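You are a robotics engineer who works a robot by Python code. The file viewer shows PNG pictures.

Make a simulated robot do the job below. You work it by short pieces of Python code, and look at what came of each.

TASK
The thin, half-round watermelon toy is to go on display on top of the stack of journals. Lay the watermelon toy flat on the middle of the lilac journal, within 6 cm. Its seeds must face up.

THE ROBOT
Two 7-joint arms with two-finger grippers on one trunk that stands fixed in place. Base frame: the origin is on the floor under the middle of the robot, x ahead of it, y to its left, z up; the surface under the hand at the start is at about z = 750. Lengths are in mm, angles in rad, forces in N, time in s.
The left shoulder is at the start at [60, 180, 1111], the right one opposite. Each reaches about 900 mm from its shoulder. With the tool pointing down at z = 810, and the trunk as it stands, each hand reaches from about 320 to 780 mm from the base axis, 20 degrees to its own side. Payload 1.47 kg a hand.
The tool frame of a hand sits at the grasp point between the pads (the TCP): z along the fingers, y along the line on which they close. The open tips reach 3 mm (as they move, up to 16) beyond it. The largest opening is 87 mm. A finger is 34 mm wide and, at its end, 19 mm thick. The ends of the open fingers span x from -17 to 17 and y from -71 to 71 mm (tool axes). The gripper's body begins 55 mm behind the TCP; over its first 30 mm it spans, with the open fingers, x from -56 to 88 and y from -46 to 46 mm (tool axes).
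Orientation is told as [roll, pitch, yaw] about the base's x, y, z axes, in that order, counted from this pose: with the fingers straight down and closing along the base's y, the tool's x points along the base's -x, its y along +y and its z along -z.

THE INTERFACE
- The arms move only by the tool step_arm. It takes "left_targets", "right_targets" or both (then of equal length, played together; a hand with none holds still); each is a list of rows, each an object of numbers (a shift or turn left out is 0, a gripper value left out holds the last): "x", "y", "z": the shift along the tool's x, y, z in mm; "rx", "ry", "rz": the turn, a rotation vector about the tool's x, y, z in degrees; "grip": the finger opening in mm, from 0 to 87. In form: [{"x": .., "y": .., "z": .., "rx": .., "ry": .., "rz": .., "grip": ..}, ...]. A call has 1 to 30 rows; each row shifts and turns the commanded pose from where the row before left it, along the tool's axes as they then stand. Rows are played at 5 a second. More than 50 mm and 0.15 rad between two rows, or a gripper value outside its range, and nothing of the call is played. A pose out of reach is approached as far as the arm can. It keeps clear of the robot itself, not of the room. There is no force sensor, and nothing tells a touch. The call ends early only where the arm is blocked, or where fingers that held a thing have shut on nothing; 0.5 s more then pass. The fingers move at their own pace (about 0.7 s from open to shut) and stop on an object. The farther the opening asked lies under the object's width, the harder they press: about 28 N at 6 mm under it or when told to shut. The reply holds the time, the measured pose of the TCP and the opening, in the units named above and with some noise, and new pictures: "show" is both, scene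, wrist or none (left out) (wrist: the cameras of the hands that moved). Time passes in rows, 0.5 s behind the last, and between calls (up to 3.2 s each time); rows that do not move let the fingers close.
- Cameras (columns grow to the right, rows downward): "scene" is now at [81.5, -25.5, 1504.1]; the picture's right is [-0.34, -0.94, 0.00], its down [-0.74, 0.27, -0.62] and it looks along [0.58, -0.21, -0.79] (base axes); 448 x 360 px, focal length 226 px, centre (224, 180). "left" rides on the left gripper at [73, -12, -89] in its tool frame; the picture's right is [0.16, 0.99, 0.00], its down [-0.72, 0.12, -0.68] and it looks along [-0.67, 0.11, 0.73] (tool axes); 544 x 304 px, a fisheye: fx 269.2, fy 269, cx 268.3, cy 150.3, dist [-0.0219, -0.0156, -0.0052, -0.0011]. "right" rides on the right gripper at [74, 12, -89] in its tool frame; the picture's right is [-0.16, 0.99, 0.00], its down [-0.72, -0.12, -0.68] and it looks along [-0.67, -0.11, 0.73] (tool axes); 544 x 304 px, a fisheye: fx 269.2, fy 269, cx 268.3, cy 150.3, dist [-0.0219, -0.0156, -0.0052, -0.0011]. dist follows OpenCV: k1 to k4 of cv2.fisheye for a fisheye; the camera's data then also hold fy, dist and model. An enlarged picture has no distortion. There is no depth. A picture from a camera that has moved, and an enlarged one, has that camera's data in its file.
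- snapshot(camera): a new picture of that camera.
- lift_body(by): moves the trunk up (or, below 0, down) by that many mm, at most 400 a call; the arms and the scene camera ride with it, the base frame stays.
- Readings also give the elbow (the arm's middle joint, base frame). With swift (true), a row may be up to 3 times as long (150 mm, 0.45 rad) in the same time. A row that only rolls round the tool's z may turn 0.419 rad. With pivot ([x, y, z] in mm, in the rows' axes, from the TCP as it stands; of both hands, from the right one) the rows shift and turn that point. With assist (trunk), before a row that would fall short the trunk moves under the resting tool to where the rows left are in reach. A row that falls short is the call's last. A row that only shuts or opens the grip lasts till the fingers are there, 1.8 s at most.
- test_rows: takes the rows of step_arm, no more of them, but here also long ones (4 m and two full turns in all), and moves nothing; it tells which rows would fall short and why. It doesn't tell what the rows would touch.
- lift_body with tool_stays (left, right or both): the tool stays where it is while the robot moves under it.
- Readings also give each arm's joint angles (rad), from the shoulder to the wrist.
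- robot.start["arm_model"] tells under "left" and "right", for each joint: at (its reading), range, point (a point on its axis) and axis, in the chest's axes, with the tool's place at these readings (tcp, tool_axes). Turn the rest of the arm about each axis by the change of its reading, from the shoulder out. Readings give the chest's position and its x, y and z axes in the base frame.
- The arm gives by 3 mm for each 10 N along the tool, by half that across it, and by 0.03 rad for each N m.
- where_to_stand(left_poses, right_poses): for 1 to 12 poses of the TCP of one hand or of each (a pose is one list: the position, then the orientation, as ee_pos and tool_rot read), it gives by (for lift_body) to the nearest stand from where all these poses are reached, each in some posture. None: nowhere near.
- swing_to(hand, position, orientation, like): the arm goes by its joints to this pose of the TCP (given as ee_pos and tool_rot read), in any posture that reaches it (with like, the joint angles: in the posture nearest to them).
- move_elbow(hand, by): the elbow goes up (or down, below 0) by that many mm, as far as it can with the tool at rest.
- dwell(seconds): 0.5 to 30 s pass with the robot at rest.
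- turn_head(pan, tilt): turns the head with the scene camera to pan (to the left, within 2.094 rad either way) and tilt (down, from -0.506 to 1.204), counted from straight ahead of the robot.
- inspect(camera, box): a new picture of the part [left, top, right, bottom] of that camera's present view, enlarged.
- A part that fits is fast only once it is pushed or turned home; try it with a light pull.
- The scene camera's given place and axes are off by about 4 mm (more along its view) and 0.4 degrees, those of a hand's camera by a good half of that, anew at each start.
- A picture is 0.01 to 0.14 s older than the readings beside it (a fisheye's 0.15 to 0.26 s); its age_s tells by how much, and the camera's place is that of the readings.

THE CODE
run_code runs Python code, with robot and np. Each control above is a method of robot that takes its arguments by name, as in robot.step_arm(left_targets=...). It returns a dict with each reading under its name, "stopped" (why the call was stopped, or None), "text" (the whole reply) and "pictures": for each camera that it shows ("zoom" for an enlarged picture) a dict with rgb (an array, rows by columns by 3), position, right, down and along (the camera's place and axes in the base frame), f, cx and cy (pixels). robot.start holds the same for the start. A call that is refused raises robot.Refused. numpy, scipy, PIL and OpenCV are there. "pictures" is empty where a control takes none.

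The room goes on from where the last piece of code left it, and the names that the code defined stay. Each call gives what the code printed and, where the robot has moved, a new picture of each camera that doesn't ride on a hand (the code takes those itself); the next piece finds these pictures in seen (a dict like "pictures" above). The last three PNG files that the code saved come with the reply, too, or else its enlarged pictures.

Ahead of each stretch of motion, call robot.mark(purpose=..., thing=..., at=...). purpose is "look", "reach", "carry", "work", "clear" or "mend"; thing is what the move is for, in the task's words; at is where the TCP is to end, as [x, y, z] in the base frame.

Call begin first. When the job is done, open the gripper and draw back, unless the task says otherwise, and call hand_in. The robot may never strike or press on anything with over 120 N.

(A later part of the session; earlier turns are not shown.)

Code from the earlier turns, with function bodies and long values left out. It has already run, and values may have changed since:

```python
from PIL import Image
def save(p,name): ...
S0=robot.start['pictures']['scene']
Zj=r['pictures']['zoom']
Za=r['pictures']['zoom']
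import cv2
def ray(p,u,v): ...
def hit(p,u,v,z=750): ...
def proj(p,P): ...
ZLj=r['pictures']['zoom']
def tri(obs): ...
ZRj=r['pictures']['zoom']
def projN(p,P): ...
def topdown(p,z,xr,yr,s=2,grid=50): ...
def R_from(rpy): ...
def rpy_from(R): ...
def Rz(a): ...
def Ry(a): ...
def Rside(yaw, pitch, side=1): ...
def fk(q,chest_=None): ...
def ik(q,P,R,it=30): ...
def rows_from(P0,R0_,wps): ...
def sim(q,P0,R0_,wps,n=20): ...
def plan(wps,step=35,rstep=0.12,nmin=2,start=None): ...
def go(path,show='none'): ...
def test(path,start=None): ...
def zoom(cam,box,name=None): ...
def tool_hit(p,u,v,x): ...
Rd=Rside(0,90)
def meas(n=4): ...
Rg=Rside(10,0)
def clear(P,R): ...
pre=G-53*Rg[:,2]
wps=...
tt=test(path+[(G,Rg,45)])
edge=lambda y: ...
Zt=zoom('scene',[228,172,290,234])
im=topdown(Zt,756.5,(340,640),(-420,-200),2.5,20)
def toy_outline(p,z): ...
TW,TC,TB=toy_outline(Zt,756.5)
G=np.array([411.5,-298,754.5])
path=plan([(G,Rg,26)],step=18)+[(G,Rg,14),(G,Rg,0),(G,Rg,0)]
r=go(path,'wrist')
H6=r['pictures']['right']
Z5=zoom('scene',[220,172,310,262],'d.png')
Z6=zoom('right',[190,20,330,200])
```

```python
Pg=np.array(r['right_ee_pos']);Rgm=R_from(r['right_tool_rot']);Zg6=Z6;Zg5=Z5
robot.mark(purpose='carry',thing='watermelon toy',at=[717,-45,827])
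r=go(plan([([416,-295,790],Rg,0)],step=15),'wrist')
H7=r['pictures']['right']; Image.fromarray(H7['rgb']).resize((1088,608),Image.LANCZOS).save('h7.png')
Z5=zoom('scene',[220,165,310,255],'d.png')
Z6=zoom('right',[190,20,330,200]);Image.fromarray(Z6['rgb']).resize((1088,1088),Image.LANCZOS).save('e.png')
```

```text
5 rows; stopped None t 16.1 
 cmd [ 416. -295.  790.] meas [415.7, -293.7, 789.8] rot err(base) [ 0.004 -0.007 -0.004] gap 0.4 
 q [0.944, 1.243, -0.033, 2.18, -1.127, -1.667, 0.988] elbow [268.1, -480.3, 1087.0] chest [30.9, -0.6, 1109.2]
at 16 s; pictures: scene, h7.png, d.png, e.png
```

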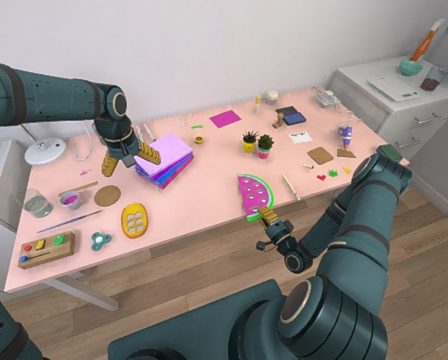

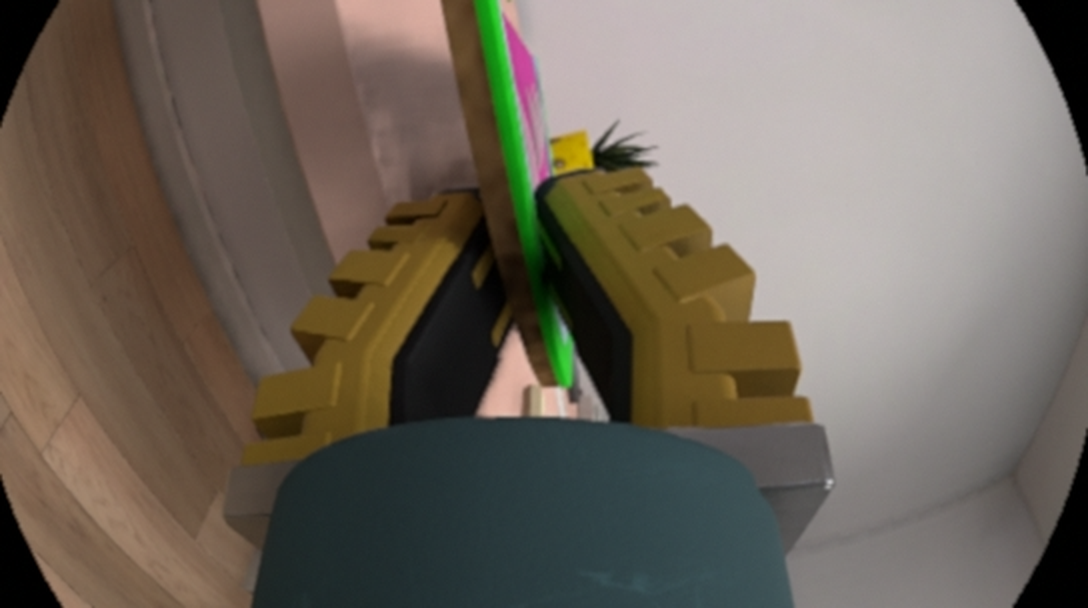

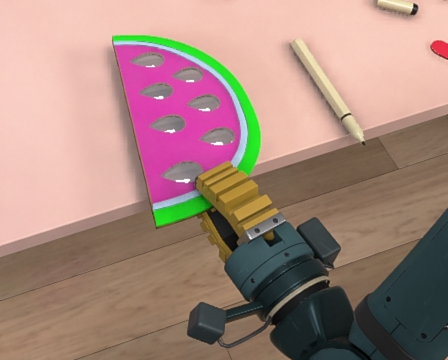

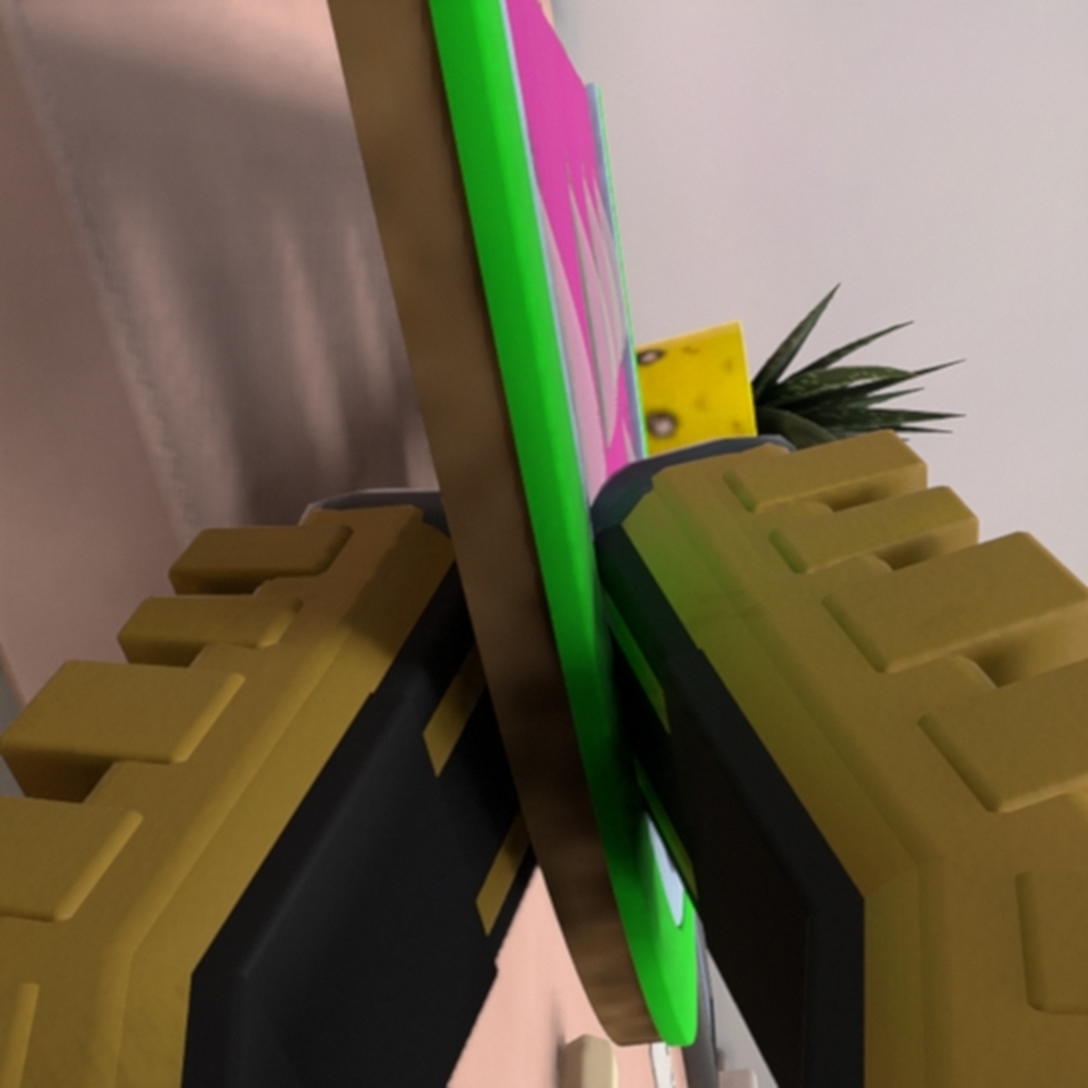

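```python
Zj2=zoom('scene',[150,128,205,192],'zj2.png')
n=np.array([np.cos(np.radians(25)),np.sin(np.radians(25)),0]);l=np.array([-n[1],n[0],0]);JC=np.array([808.5,-5.5,822])
def jf(P): return np.array([(P-JC)@n,(P-JC)@l,P[2]])
for nm,a,b in [('lilac top',(383,222),(378,197)),('lilac bot',(388,207),(352,183)),('purple top',(363,172),(338,165)),('purple bot',(366,157),(312,150)),('blue top',(335,114),(294,130)),('pink top',(323,74),(261,102))]:
    P,e=tri([(ZLj,*a),(ZRj,*b)]);print(nm,jf(P),e)
for nm,uv,z in [('lilac',(100,296),820),('lilac bot',(92,276),806),('purple bot',(76,253),788),('blue bot',(63,236),770),('pink bot',(45,212),752)]:
    print(nm,jf(hit(ZLj,*uv,z)))
for uv in [(478,458),(247,498)]: print('far',jf(hit(ZLj,*uv,822)))
for uv in [(257,39),(356,114),(146,247)]: print('scene',jf(hit(Zj,*uv,822)))
```

```text
lilac top [-71.476 107.401 818.745] [1.0, 1.0]
lilac bot [-68.292 107.672 802.996] [0.2, 0.2]
purple top [-84.68  102.332 800.759] [1.2, 1.2]
purple bot [-82.785 101.97  784.591] [0.0, 0.0]
blue top [-102.301   95.129  782.215] [1.6, 1.6]
pink top [-112.155   91.909  764.065] [1.1, 1.1]
lilac [-69.733 -18.244 820.   ]
lilac bot [-71.121 -25.492 806.   ]
purple bot [-73.029 -37.876 788.   ]
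blue bot [-72.374 -50.78  770.   ]
pink bot [-76.684 -63.774 752.   ]
far [ 72.312 107.35  822.   ]
far [ 70.352 -14.161 822.   ]
scene [  75.71  -108.633  822.   ]
scene [ -63.719 -110.286  822.   ]
scene [-63.249 101.118 822.   ]
at 16 s; pictures: zj2.png
```

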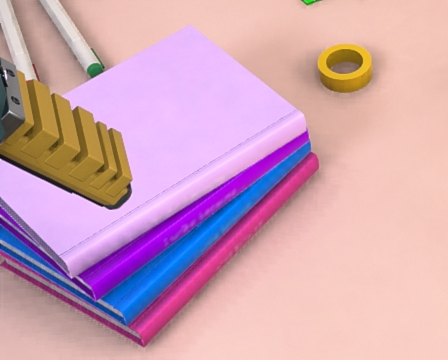

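```python
Rp=Rside(25,0); PL=JC-103*n+22*l; PL[2]=825.5; print(PL)
up=np.array([0,0,1.])
wps=[([470,-248,842],Rside(13,0),0),(PL-35*n-12*l+26*up,Rside(24,0),0),(PL+15*up,Rp,0)]
path=plan(wps,step=28)
tt=test(path+[(PL,Rp,0)]);print(len(path),tt)
if 'every row' in tt:
    robot.mark(purpose='carry',thing='watermelon toy',at=[float(v) for v in PL])
    r=go(path,'wrist')
    H8=r['pictures']['right']; Image.fromarray(H8['rgb']).resize((1088,608),Image.LANCZOS).save('h8.png')
    Z5=zoom('scene',[130,120,220,205]); Z7=zoom('left',[130,50,290,210])
    im=np.zeros((544,544+448,3),np.uint8);im[:360,:448]=Z5['rgb'];im[:,448:]=Z7['rgb'];Image.fromarray(im).save('d.png')
    Z6=zoom('right',[170,20,310,200]);Image.fromarray(Z6['rgb']).resize((1088,1088),Image.LANCZOS).save('e.png')
```

```text
[705.853 -29.091 825.5  ]
17 every row is in reach
17 rows; stopped None t 20.0 
 cmd [705.853 -29.091 840.5  ] meas [706.2, -28.2, 841.1] rot err(base) [-0.002 -0.003  0.003] gap 0.4 
 q [0.33, 1.401, 0.349, 1.567, -0.665, -1.07, 1.089] elbow [407.3, -288.5, 1099.7] chest [29.8, 0.2, 1110.4]
at 20 s; pictures: scene, h8.png, d.png, e.png
```

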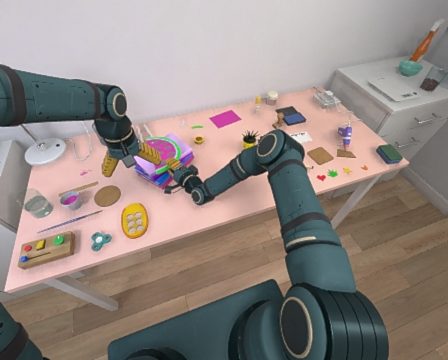

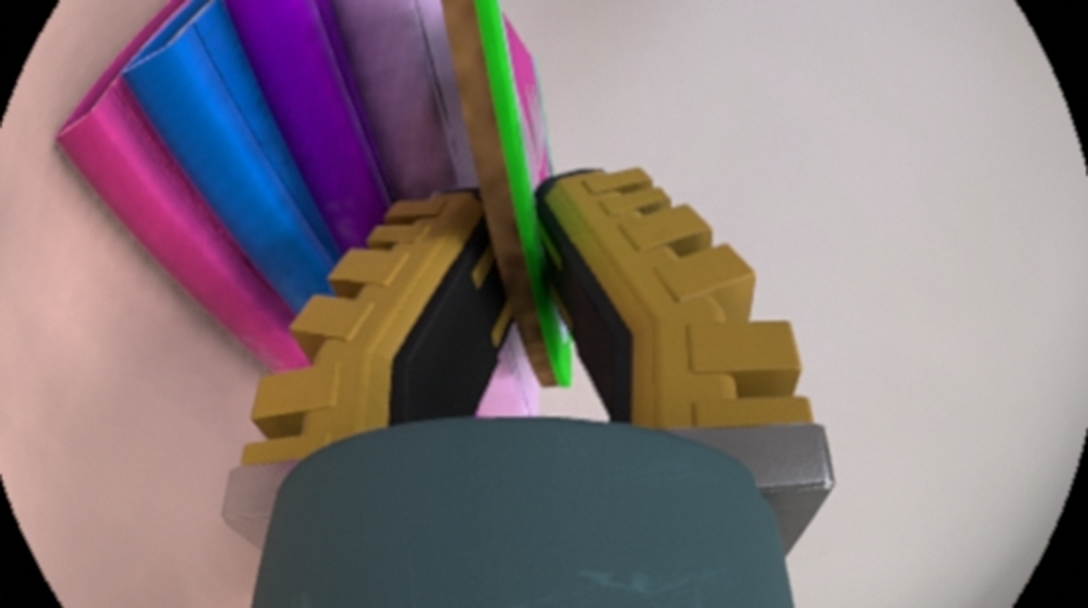

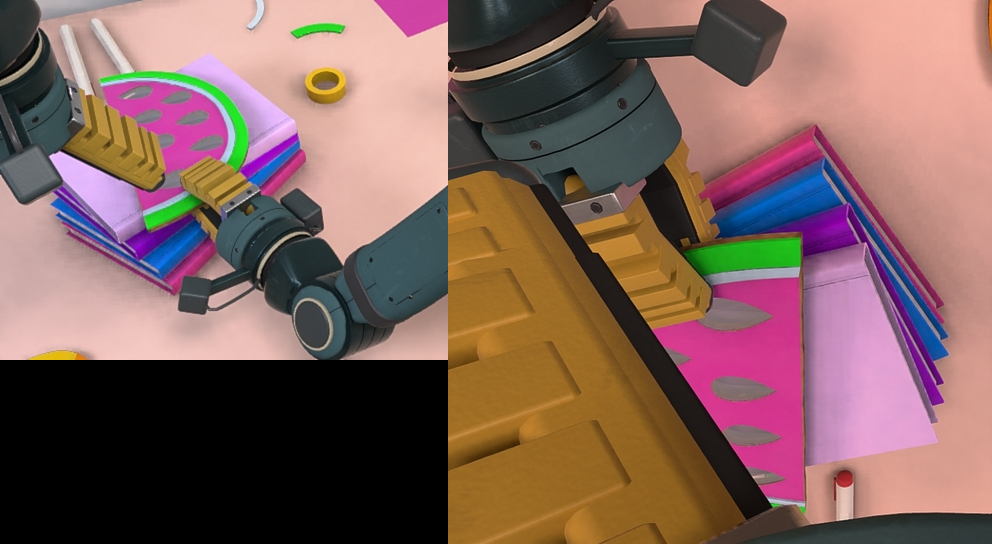

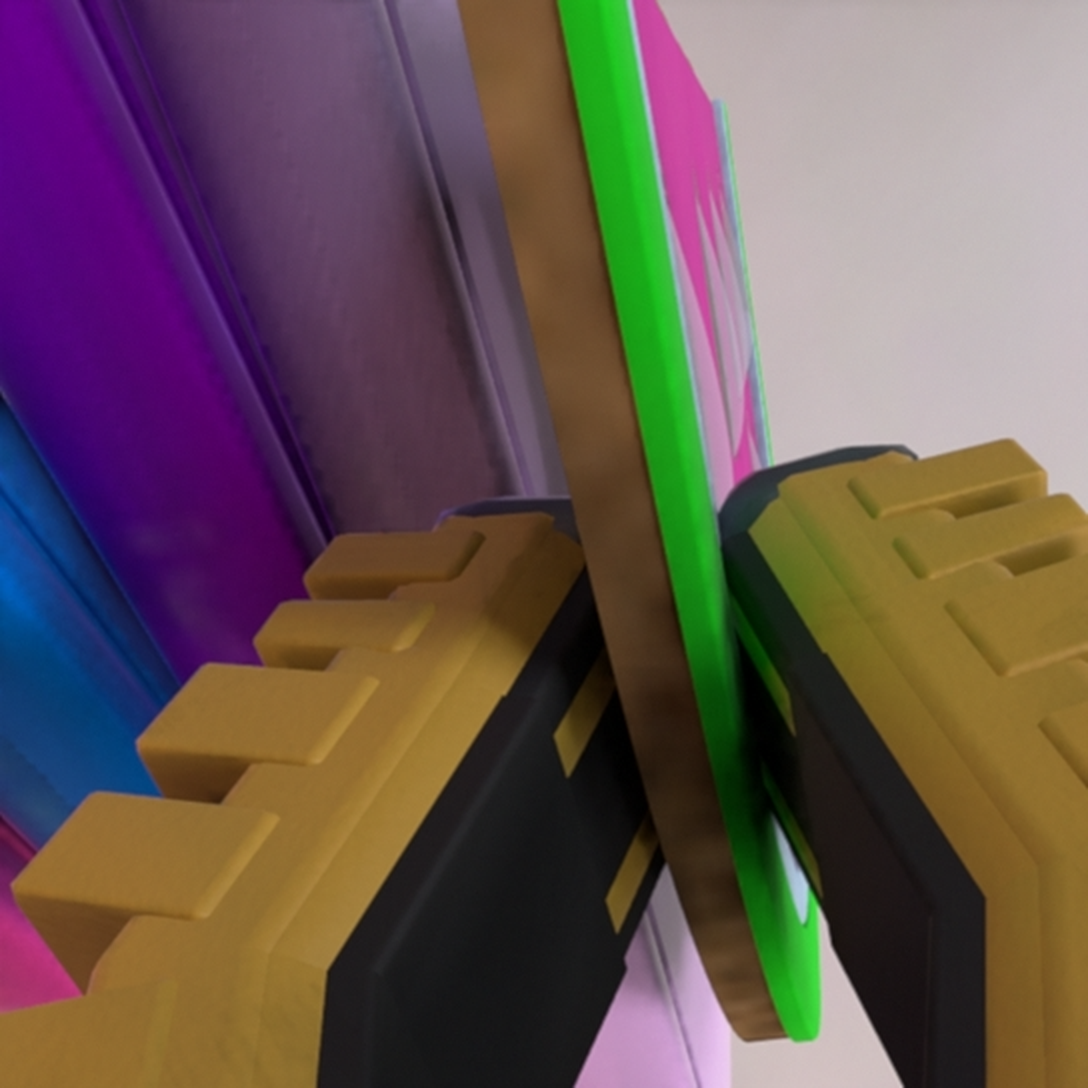

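```python
Pm=np.array(r['right_ee_pos']);Rm=R_from(r['right_tool_rot'])
def at_n(p,u,v,nn):
    o,d=ray(p,u,v); return jf(o+d*(nn-(o-JC)@n)/(d@n))
print('crease n',jf(np.array([706.9,65.3,821.5])))
for uv in [(395,5),(452,220),(525,480),(700,1080)]: print('crease',at_n(Z6,uv[0]/2,uv[1]/2,-62.5))
print('far edge',at_n(Z6,731/2,1070/2,72.5))
for uv in [(130,5),(335,530)]: print('lilac/purple',at_n(Z6,uv[0]/2,uv[1]/2,-71))
print('pink corner',jf(tri([(ZLj,326,58),(H8,29,68)])[0]))
Image.fromarray(np.hstack([topdown(p,844,(640,960),(-170,150),2,50) for p in (Z5,Z7)])).save('t.png')
print(jf(Pm))
```

```text
crease n [-62.159 107.105 821.5  ]
crease [-62.5    70.109 821.067]
crease [-62.5    52.976 820.742]
crease [-62.5    26.948 820.652]
crease [-62.5   -73.721 821.254]
far edge [  72.5   -250.42   799.057]
lilac/purple [-71.     74.962 803.616]
lilac/purple [-71.     29.196 803.381]
pink corner [-108.792   89.388  741.099]
[-102.309   22.661  841.1  ]
at 20 s; pictures: t.png
```

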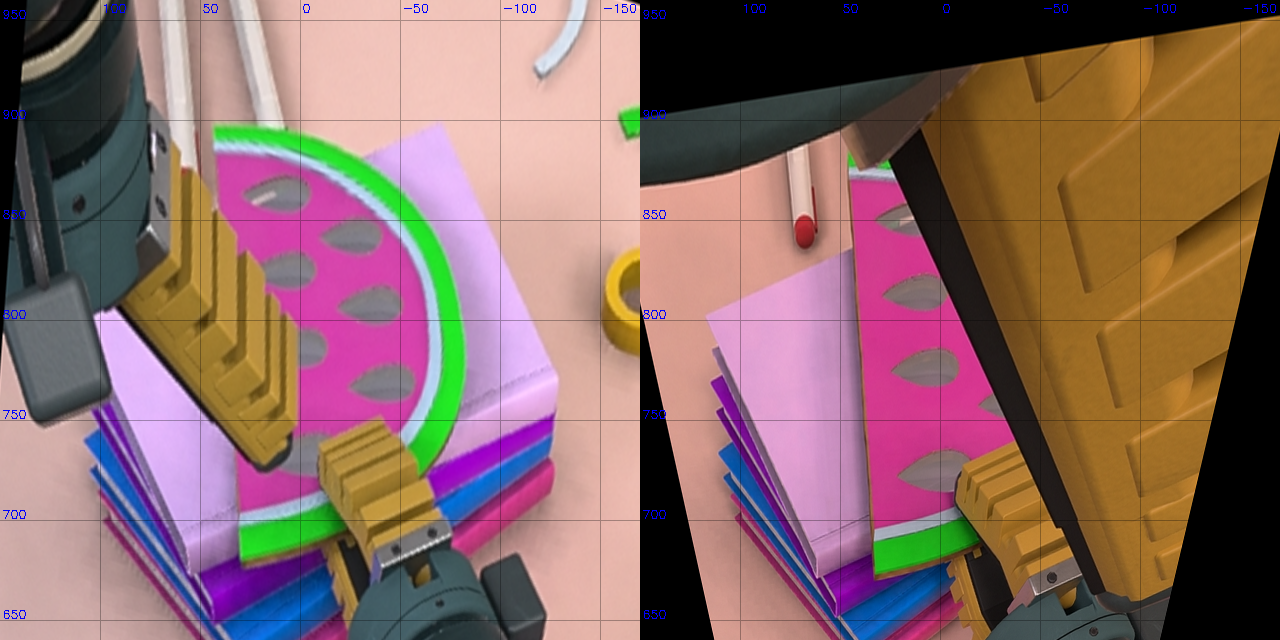

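```python
PL[2]=826.3
robot.mark(purpose='carry',thing='watermelon toy',at=[float(v) for v in PL])
r=go([(PL+8*up,Rp,0),(PL+2.5*up,Rp,0),(PL,Rp,0)],'wrist')
H9=r['pictures']['right']; Image.fromarray(H9['rgb']).resize((1088,608),Image.LANCZOS).save('h9.png')
Z5=zoom('scene',[130,120,220,205]); Z7=zoom('left',[130,50,290,210])
im=np.zeros((544,544+448,3),np.uint8);im[:360,:448]=Z5['rgb'];im[:,448:]=Z7['rgb'];Image.fromarray(im).save('d.png')
Z6=zoom('right',[170,20,310,200]);Image.fromarray(Z6['rgb']).resize((1088,1088),Image.LANCZOS).save('e.png')
```

```text
3 rows; stopped None t 20.8 
 cmd [705.853 -29.091 826.3  ] meas [707.7, -29.1, 826.9] rot err(base) [-0.002 -0.006  0.002] gap 0.4 
 q [0.333, 1.435, 0.34, 1.534, -0.684, -1.075, 1.098] elbow [408.8, -284.3, 1086.5] chest [29.8, 0.3, 1110.4]
at 21 s; pictures: scene, h9.png, d.png, e.png
```

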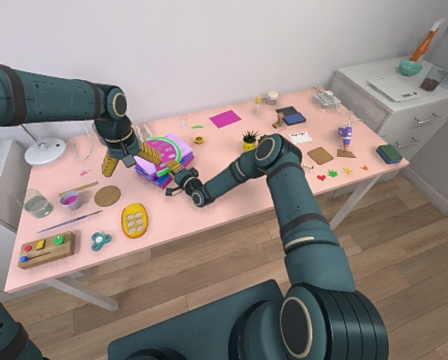

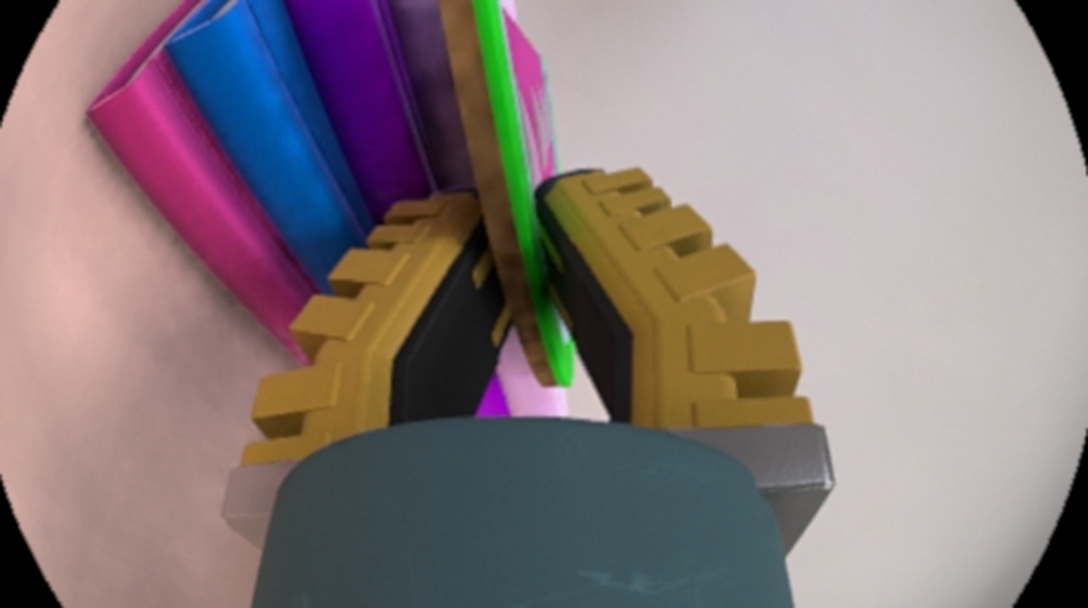

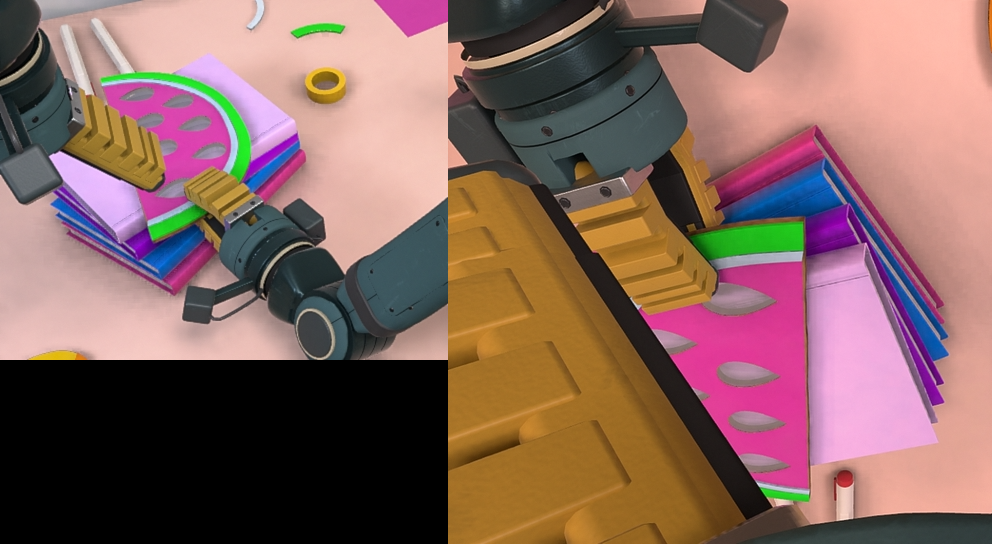

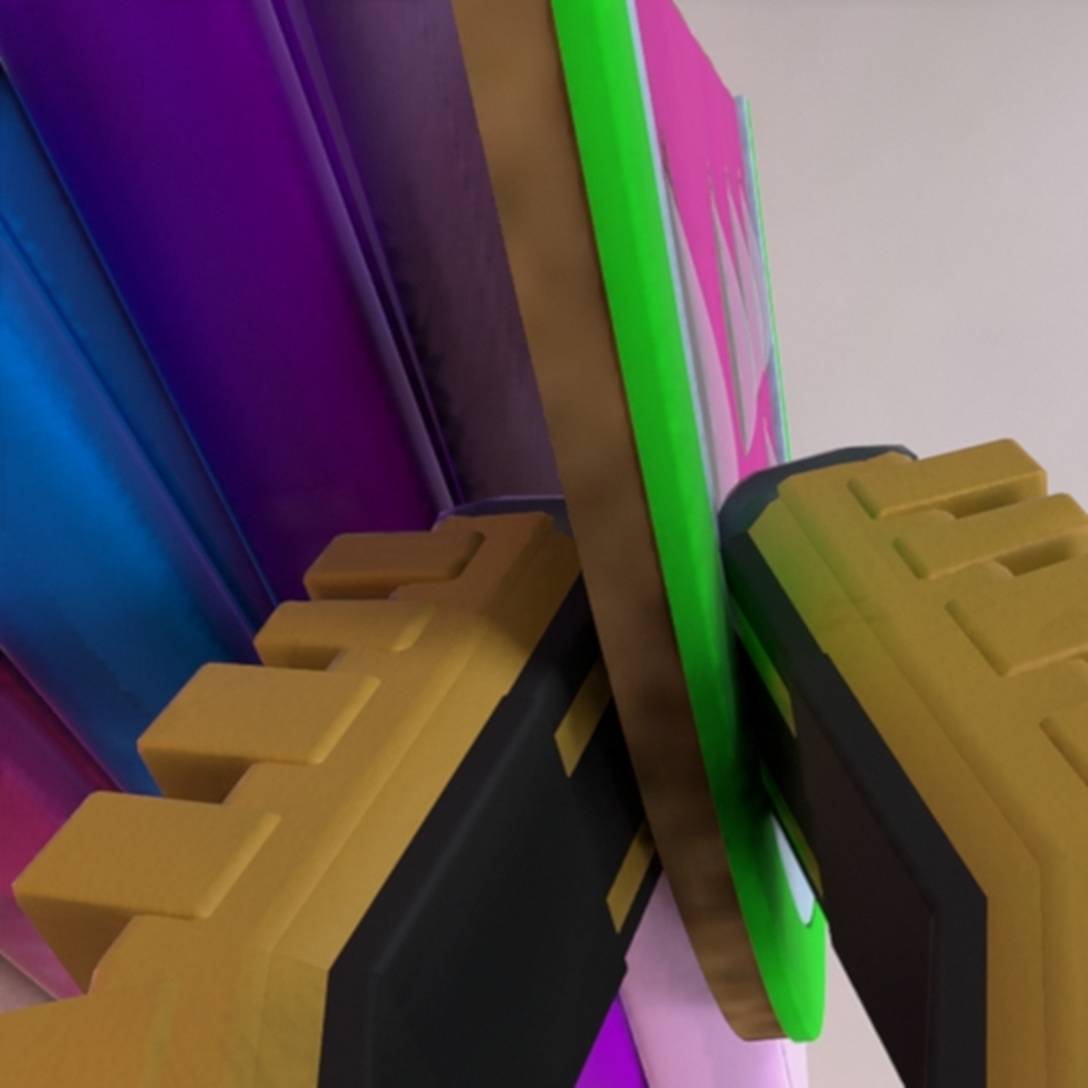

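```python
END=PL-150*n-45*l+60*up
path=[(PL,Rp,24),(PL,Rp,24)]+plan([(PL-55*n,Rp,24),(END,Rp,70)],step=26)
for p in path: print(jf(p[0]),p[2])
tt=test(path);print(tt)
if 'every row' in tt:
    robot.mark(purpose='clear',thing='watermelon toy',at=[float(v) for v in END])
    r=go(path,'wrist')
    H9=r['pictures']['right']; Image.fromarray(H9['rgb']).resize((1088,608),Image.LANCZOS).save('h9.png')
    Z5=zoom('scene',[125,125,205,197]); Z7=zoom('left',[155,70,290,200])
    im=np.zeros((544,544+448,3),np.uint8);im[:360,:448]=Z5['rgb'];im[:,448:]=Z7['rgb'];Image.fromarray(im).save('d.png')
    Image.fromarray(np.hstack([topdown(p,826,(640,960),(-170,150),2,50) for p in (Z5,Z7)])).save('t.png')
    W,C,B=toy_outline(Z5,829); Jc=(hit(Zj,257,39,822)+hit(Zj,149,254,822))[:2]/2
    print('toy',C,B,'journal',Jc,JC,'off',np.linalg.norm(C-Jc),np.linalg.norm(np.array(B[0])-Jc))
```

```text
[-103.    22.   826.3] 24
[-103.    22.   826.3] 24
[-112.371   22.905  826.3  ] 3.8331868588579234
[-131.174   23.867  826.3  ] 11.666172889625198
[-155.875   22.363  826.3  ] 22.928671944684545
[-179.734   17.028  829.61 ] 33.67709678607248
[-201.393    9.763  839.059] 43.52950130777302
[-220.397    0.887  852.196] 52.57674349115348
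[-236.917   -9.459  867.464] 60.98626826505652
[-247.95   -18.279  879.909] 67.0521548714876
[-253.   -23.   886.3] 70.0
every row is in reach
11 rows; stopped None t 23.8 
 cmd [ 588.924 -133.267  886.3  ] meas [588.5, -133.5, 888.0] rot err(base) [-0.002  0.002 -0.002] gap 68.2 
 q [0.55, 1.114, 0.265, 2.077, -0.794, -1.274, 1.058] elbow [357.7, -385.7, 1172.1] chest [29.8, -1.2, 1111.6]
toy [780.302 -20.822] ((780.752197265625, -29.229171752929688), (221.83164978027344, 118.16761016845703), 3.61261248588562) journal [811.789  -6.857] [808.5  -5.5 822. ] off 34.444855226282804 38.25928769913009
at 24 s; pictures: scene, h9.png, d.png, t.png
```

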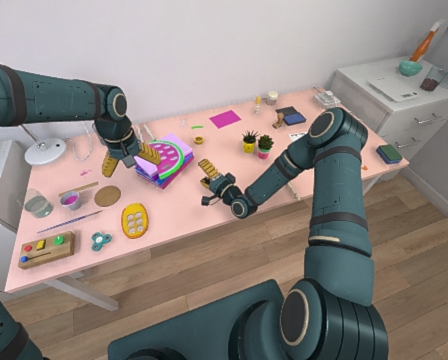

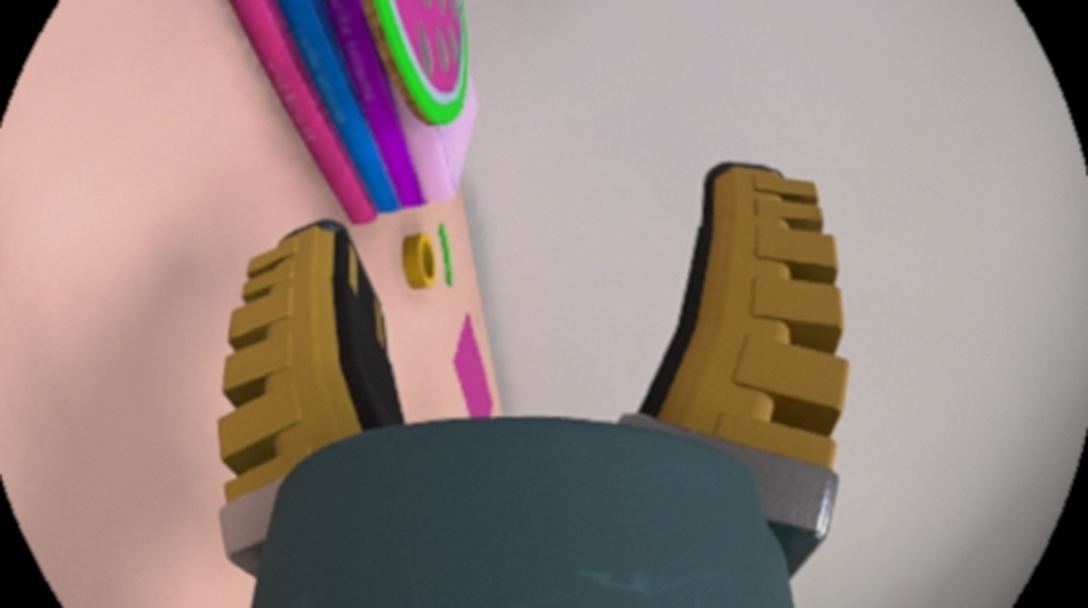

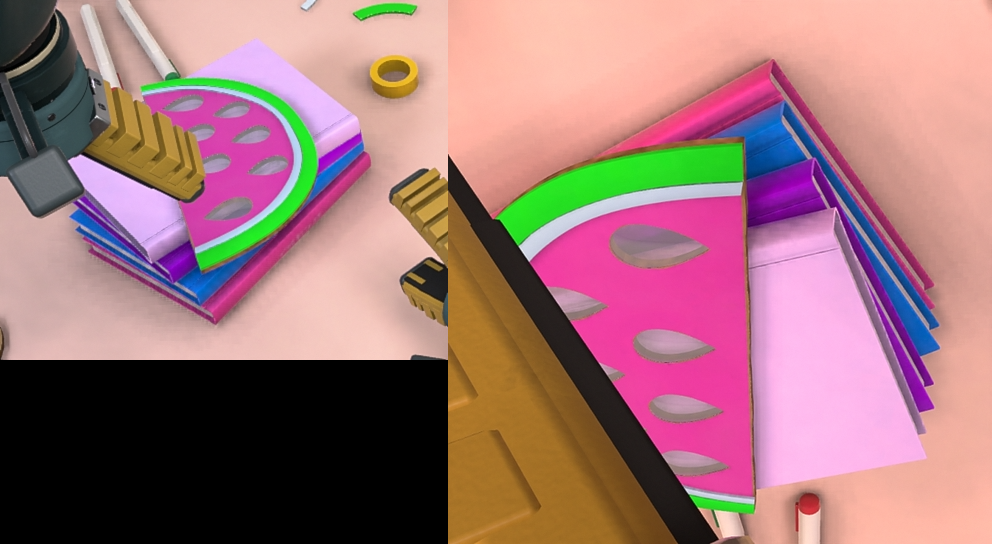

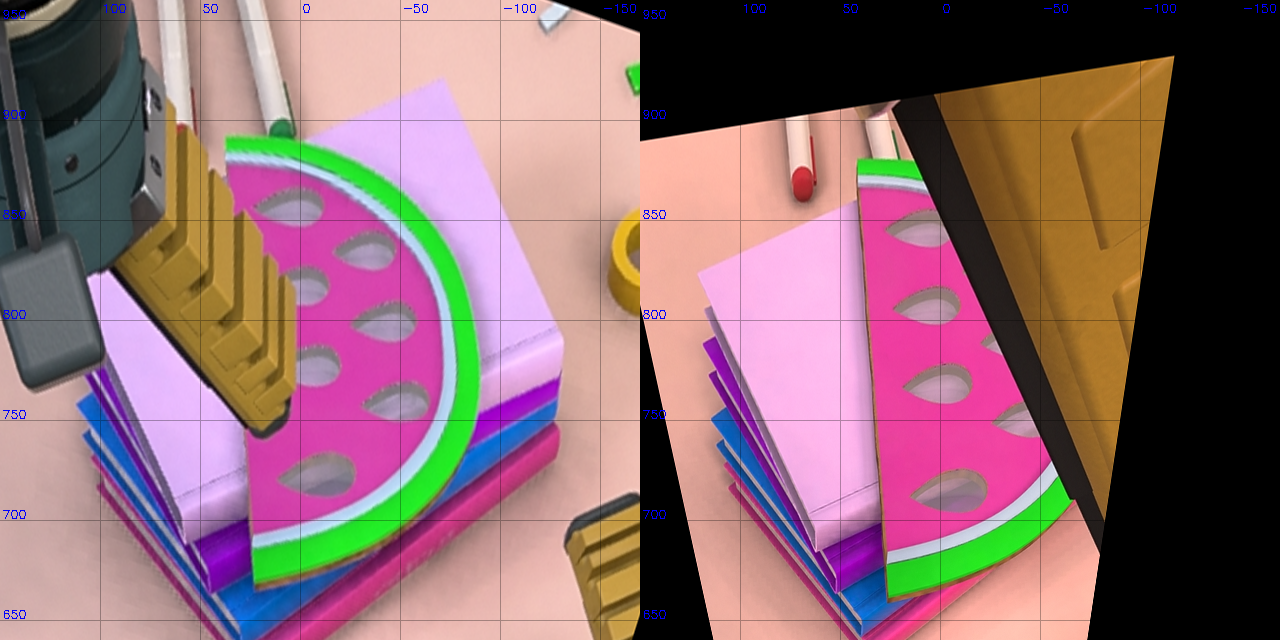

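```python
print('A',tri([(Z5,200,266),(Z7,742-448,143)]),'B',tri([(Z5,141,86),(Z7,752-448,512)]),'journal crease corner',tri([(Z5,145,247),(Z7,837-448,247)]))
S1=robot.snapshot(camera='scene')['pictures']['scene']
Za2=zoom('scene',[100,100,320,270])
Image.fromarray(np.vstack([np.hstack([S0['rgb'],S1['rgb']]),np.hstack([Za['rgb'],Za2['rgb']])])).resize((1344,1080),Image.LANCZOS).save('cmp.png')
Z8=zoom('right',[150,0,260,110]);Image.fromarray(np.rot90(Z8['rgb'])).save('side.png')
```

```text
A (array([653.856,  24.408, 843.109]), [4.1, 4.1]) B (array([943.862,  39.575, 780.1  ]), [1.8, 1.8]) journal crease corner (array([716.253,  63.408, 811.971]), [2.7, 2.7])
at 24 s; pictures: cmp.png, side.png
```

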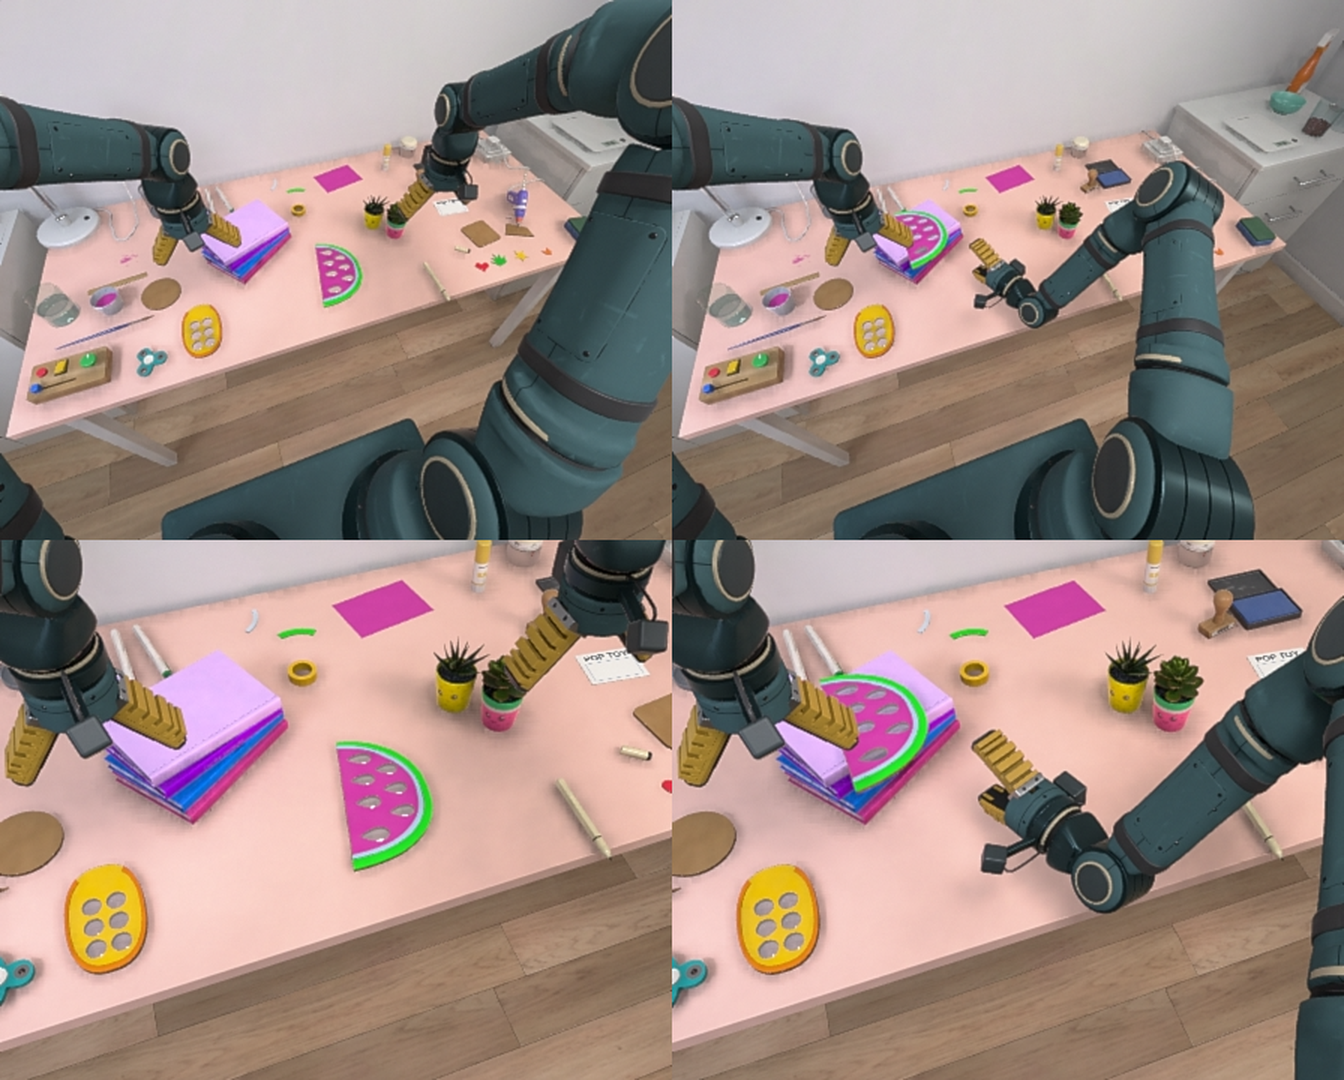

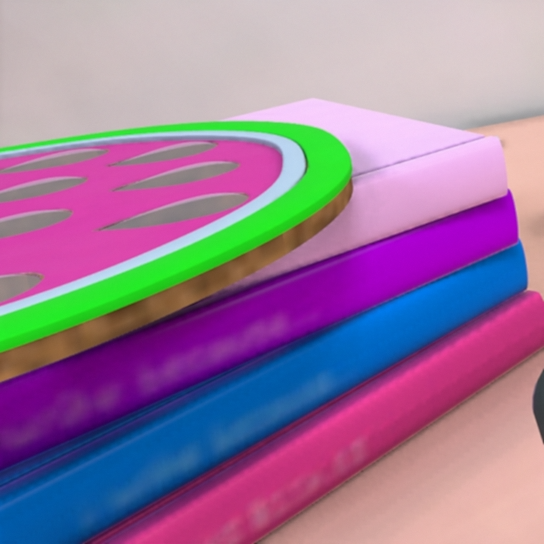

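```python
for a,b in [((99,229),(248,170)),((114,190),(233,139)),((118,163),(215,113))]:
    print('seed tip',tri([(Z8,543-a[1],a[0]),(Z5,*b)]))
print('journal far right',tri([(Z8,543-98,312),(Z5,257,39)]),'near right',tri([(Z8,543-137,486),(Z5,354,114)]))
```

```text
seed tip (array([756.476, -30.465, 828.475]), [1.5, 1.5])
seed tip (array([795.535, -25.615, 828.878]), [1.6, 1.6])
seed tip (array([832.48 , -17.956, 828.695]), [0.6, 0.6])
journal far right (array([921.114, -71.322, 824.112]), [0.7, 0.7]) near right (array([ 797.347, -129.77 ,  823.247]), [1.0, 1.0])
at 24 s; pictures: none, as the robot has not moved
```

Request:
hand_in()

```text
Handed in.
```

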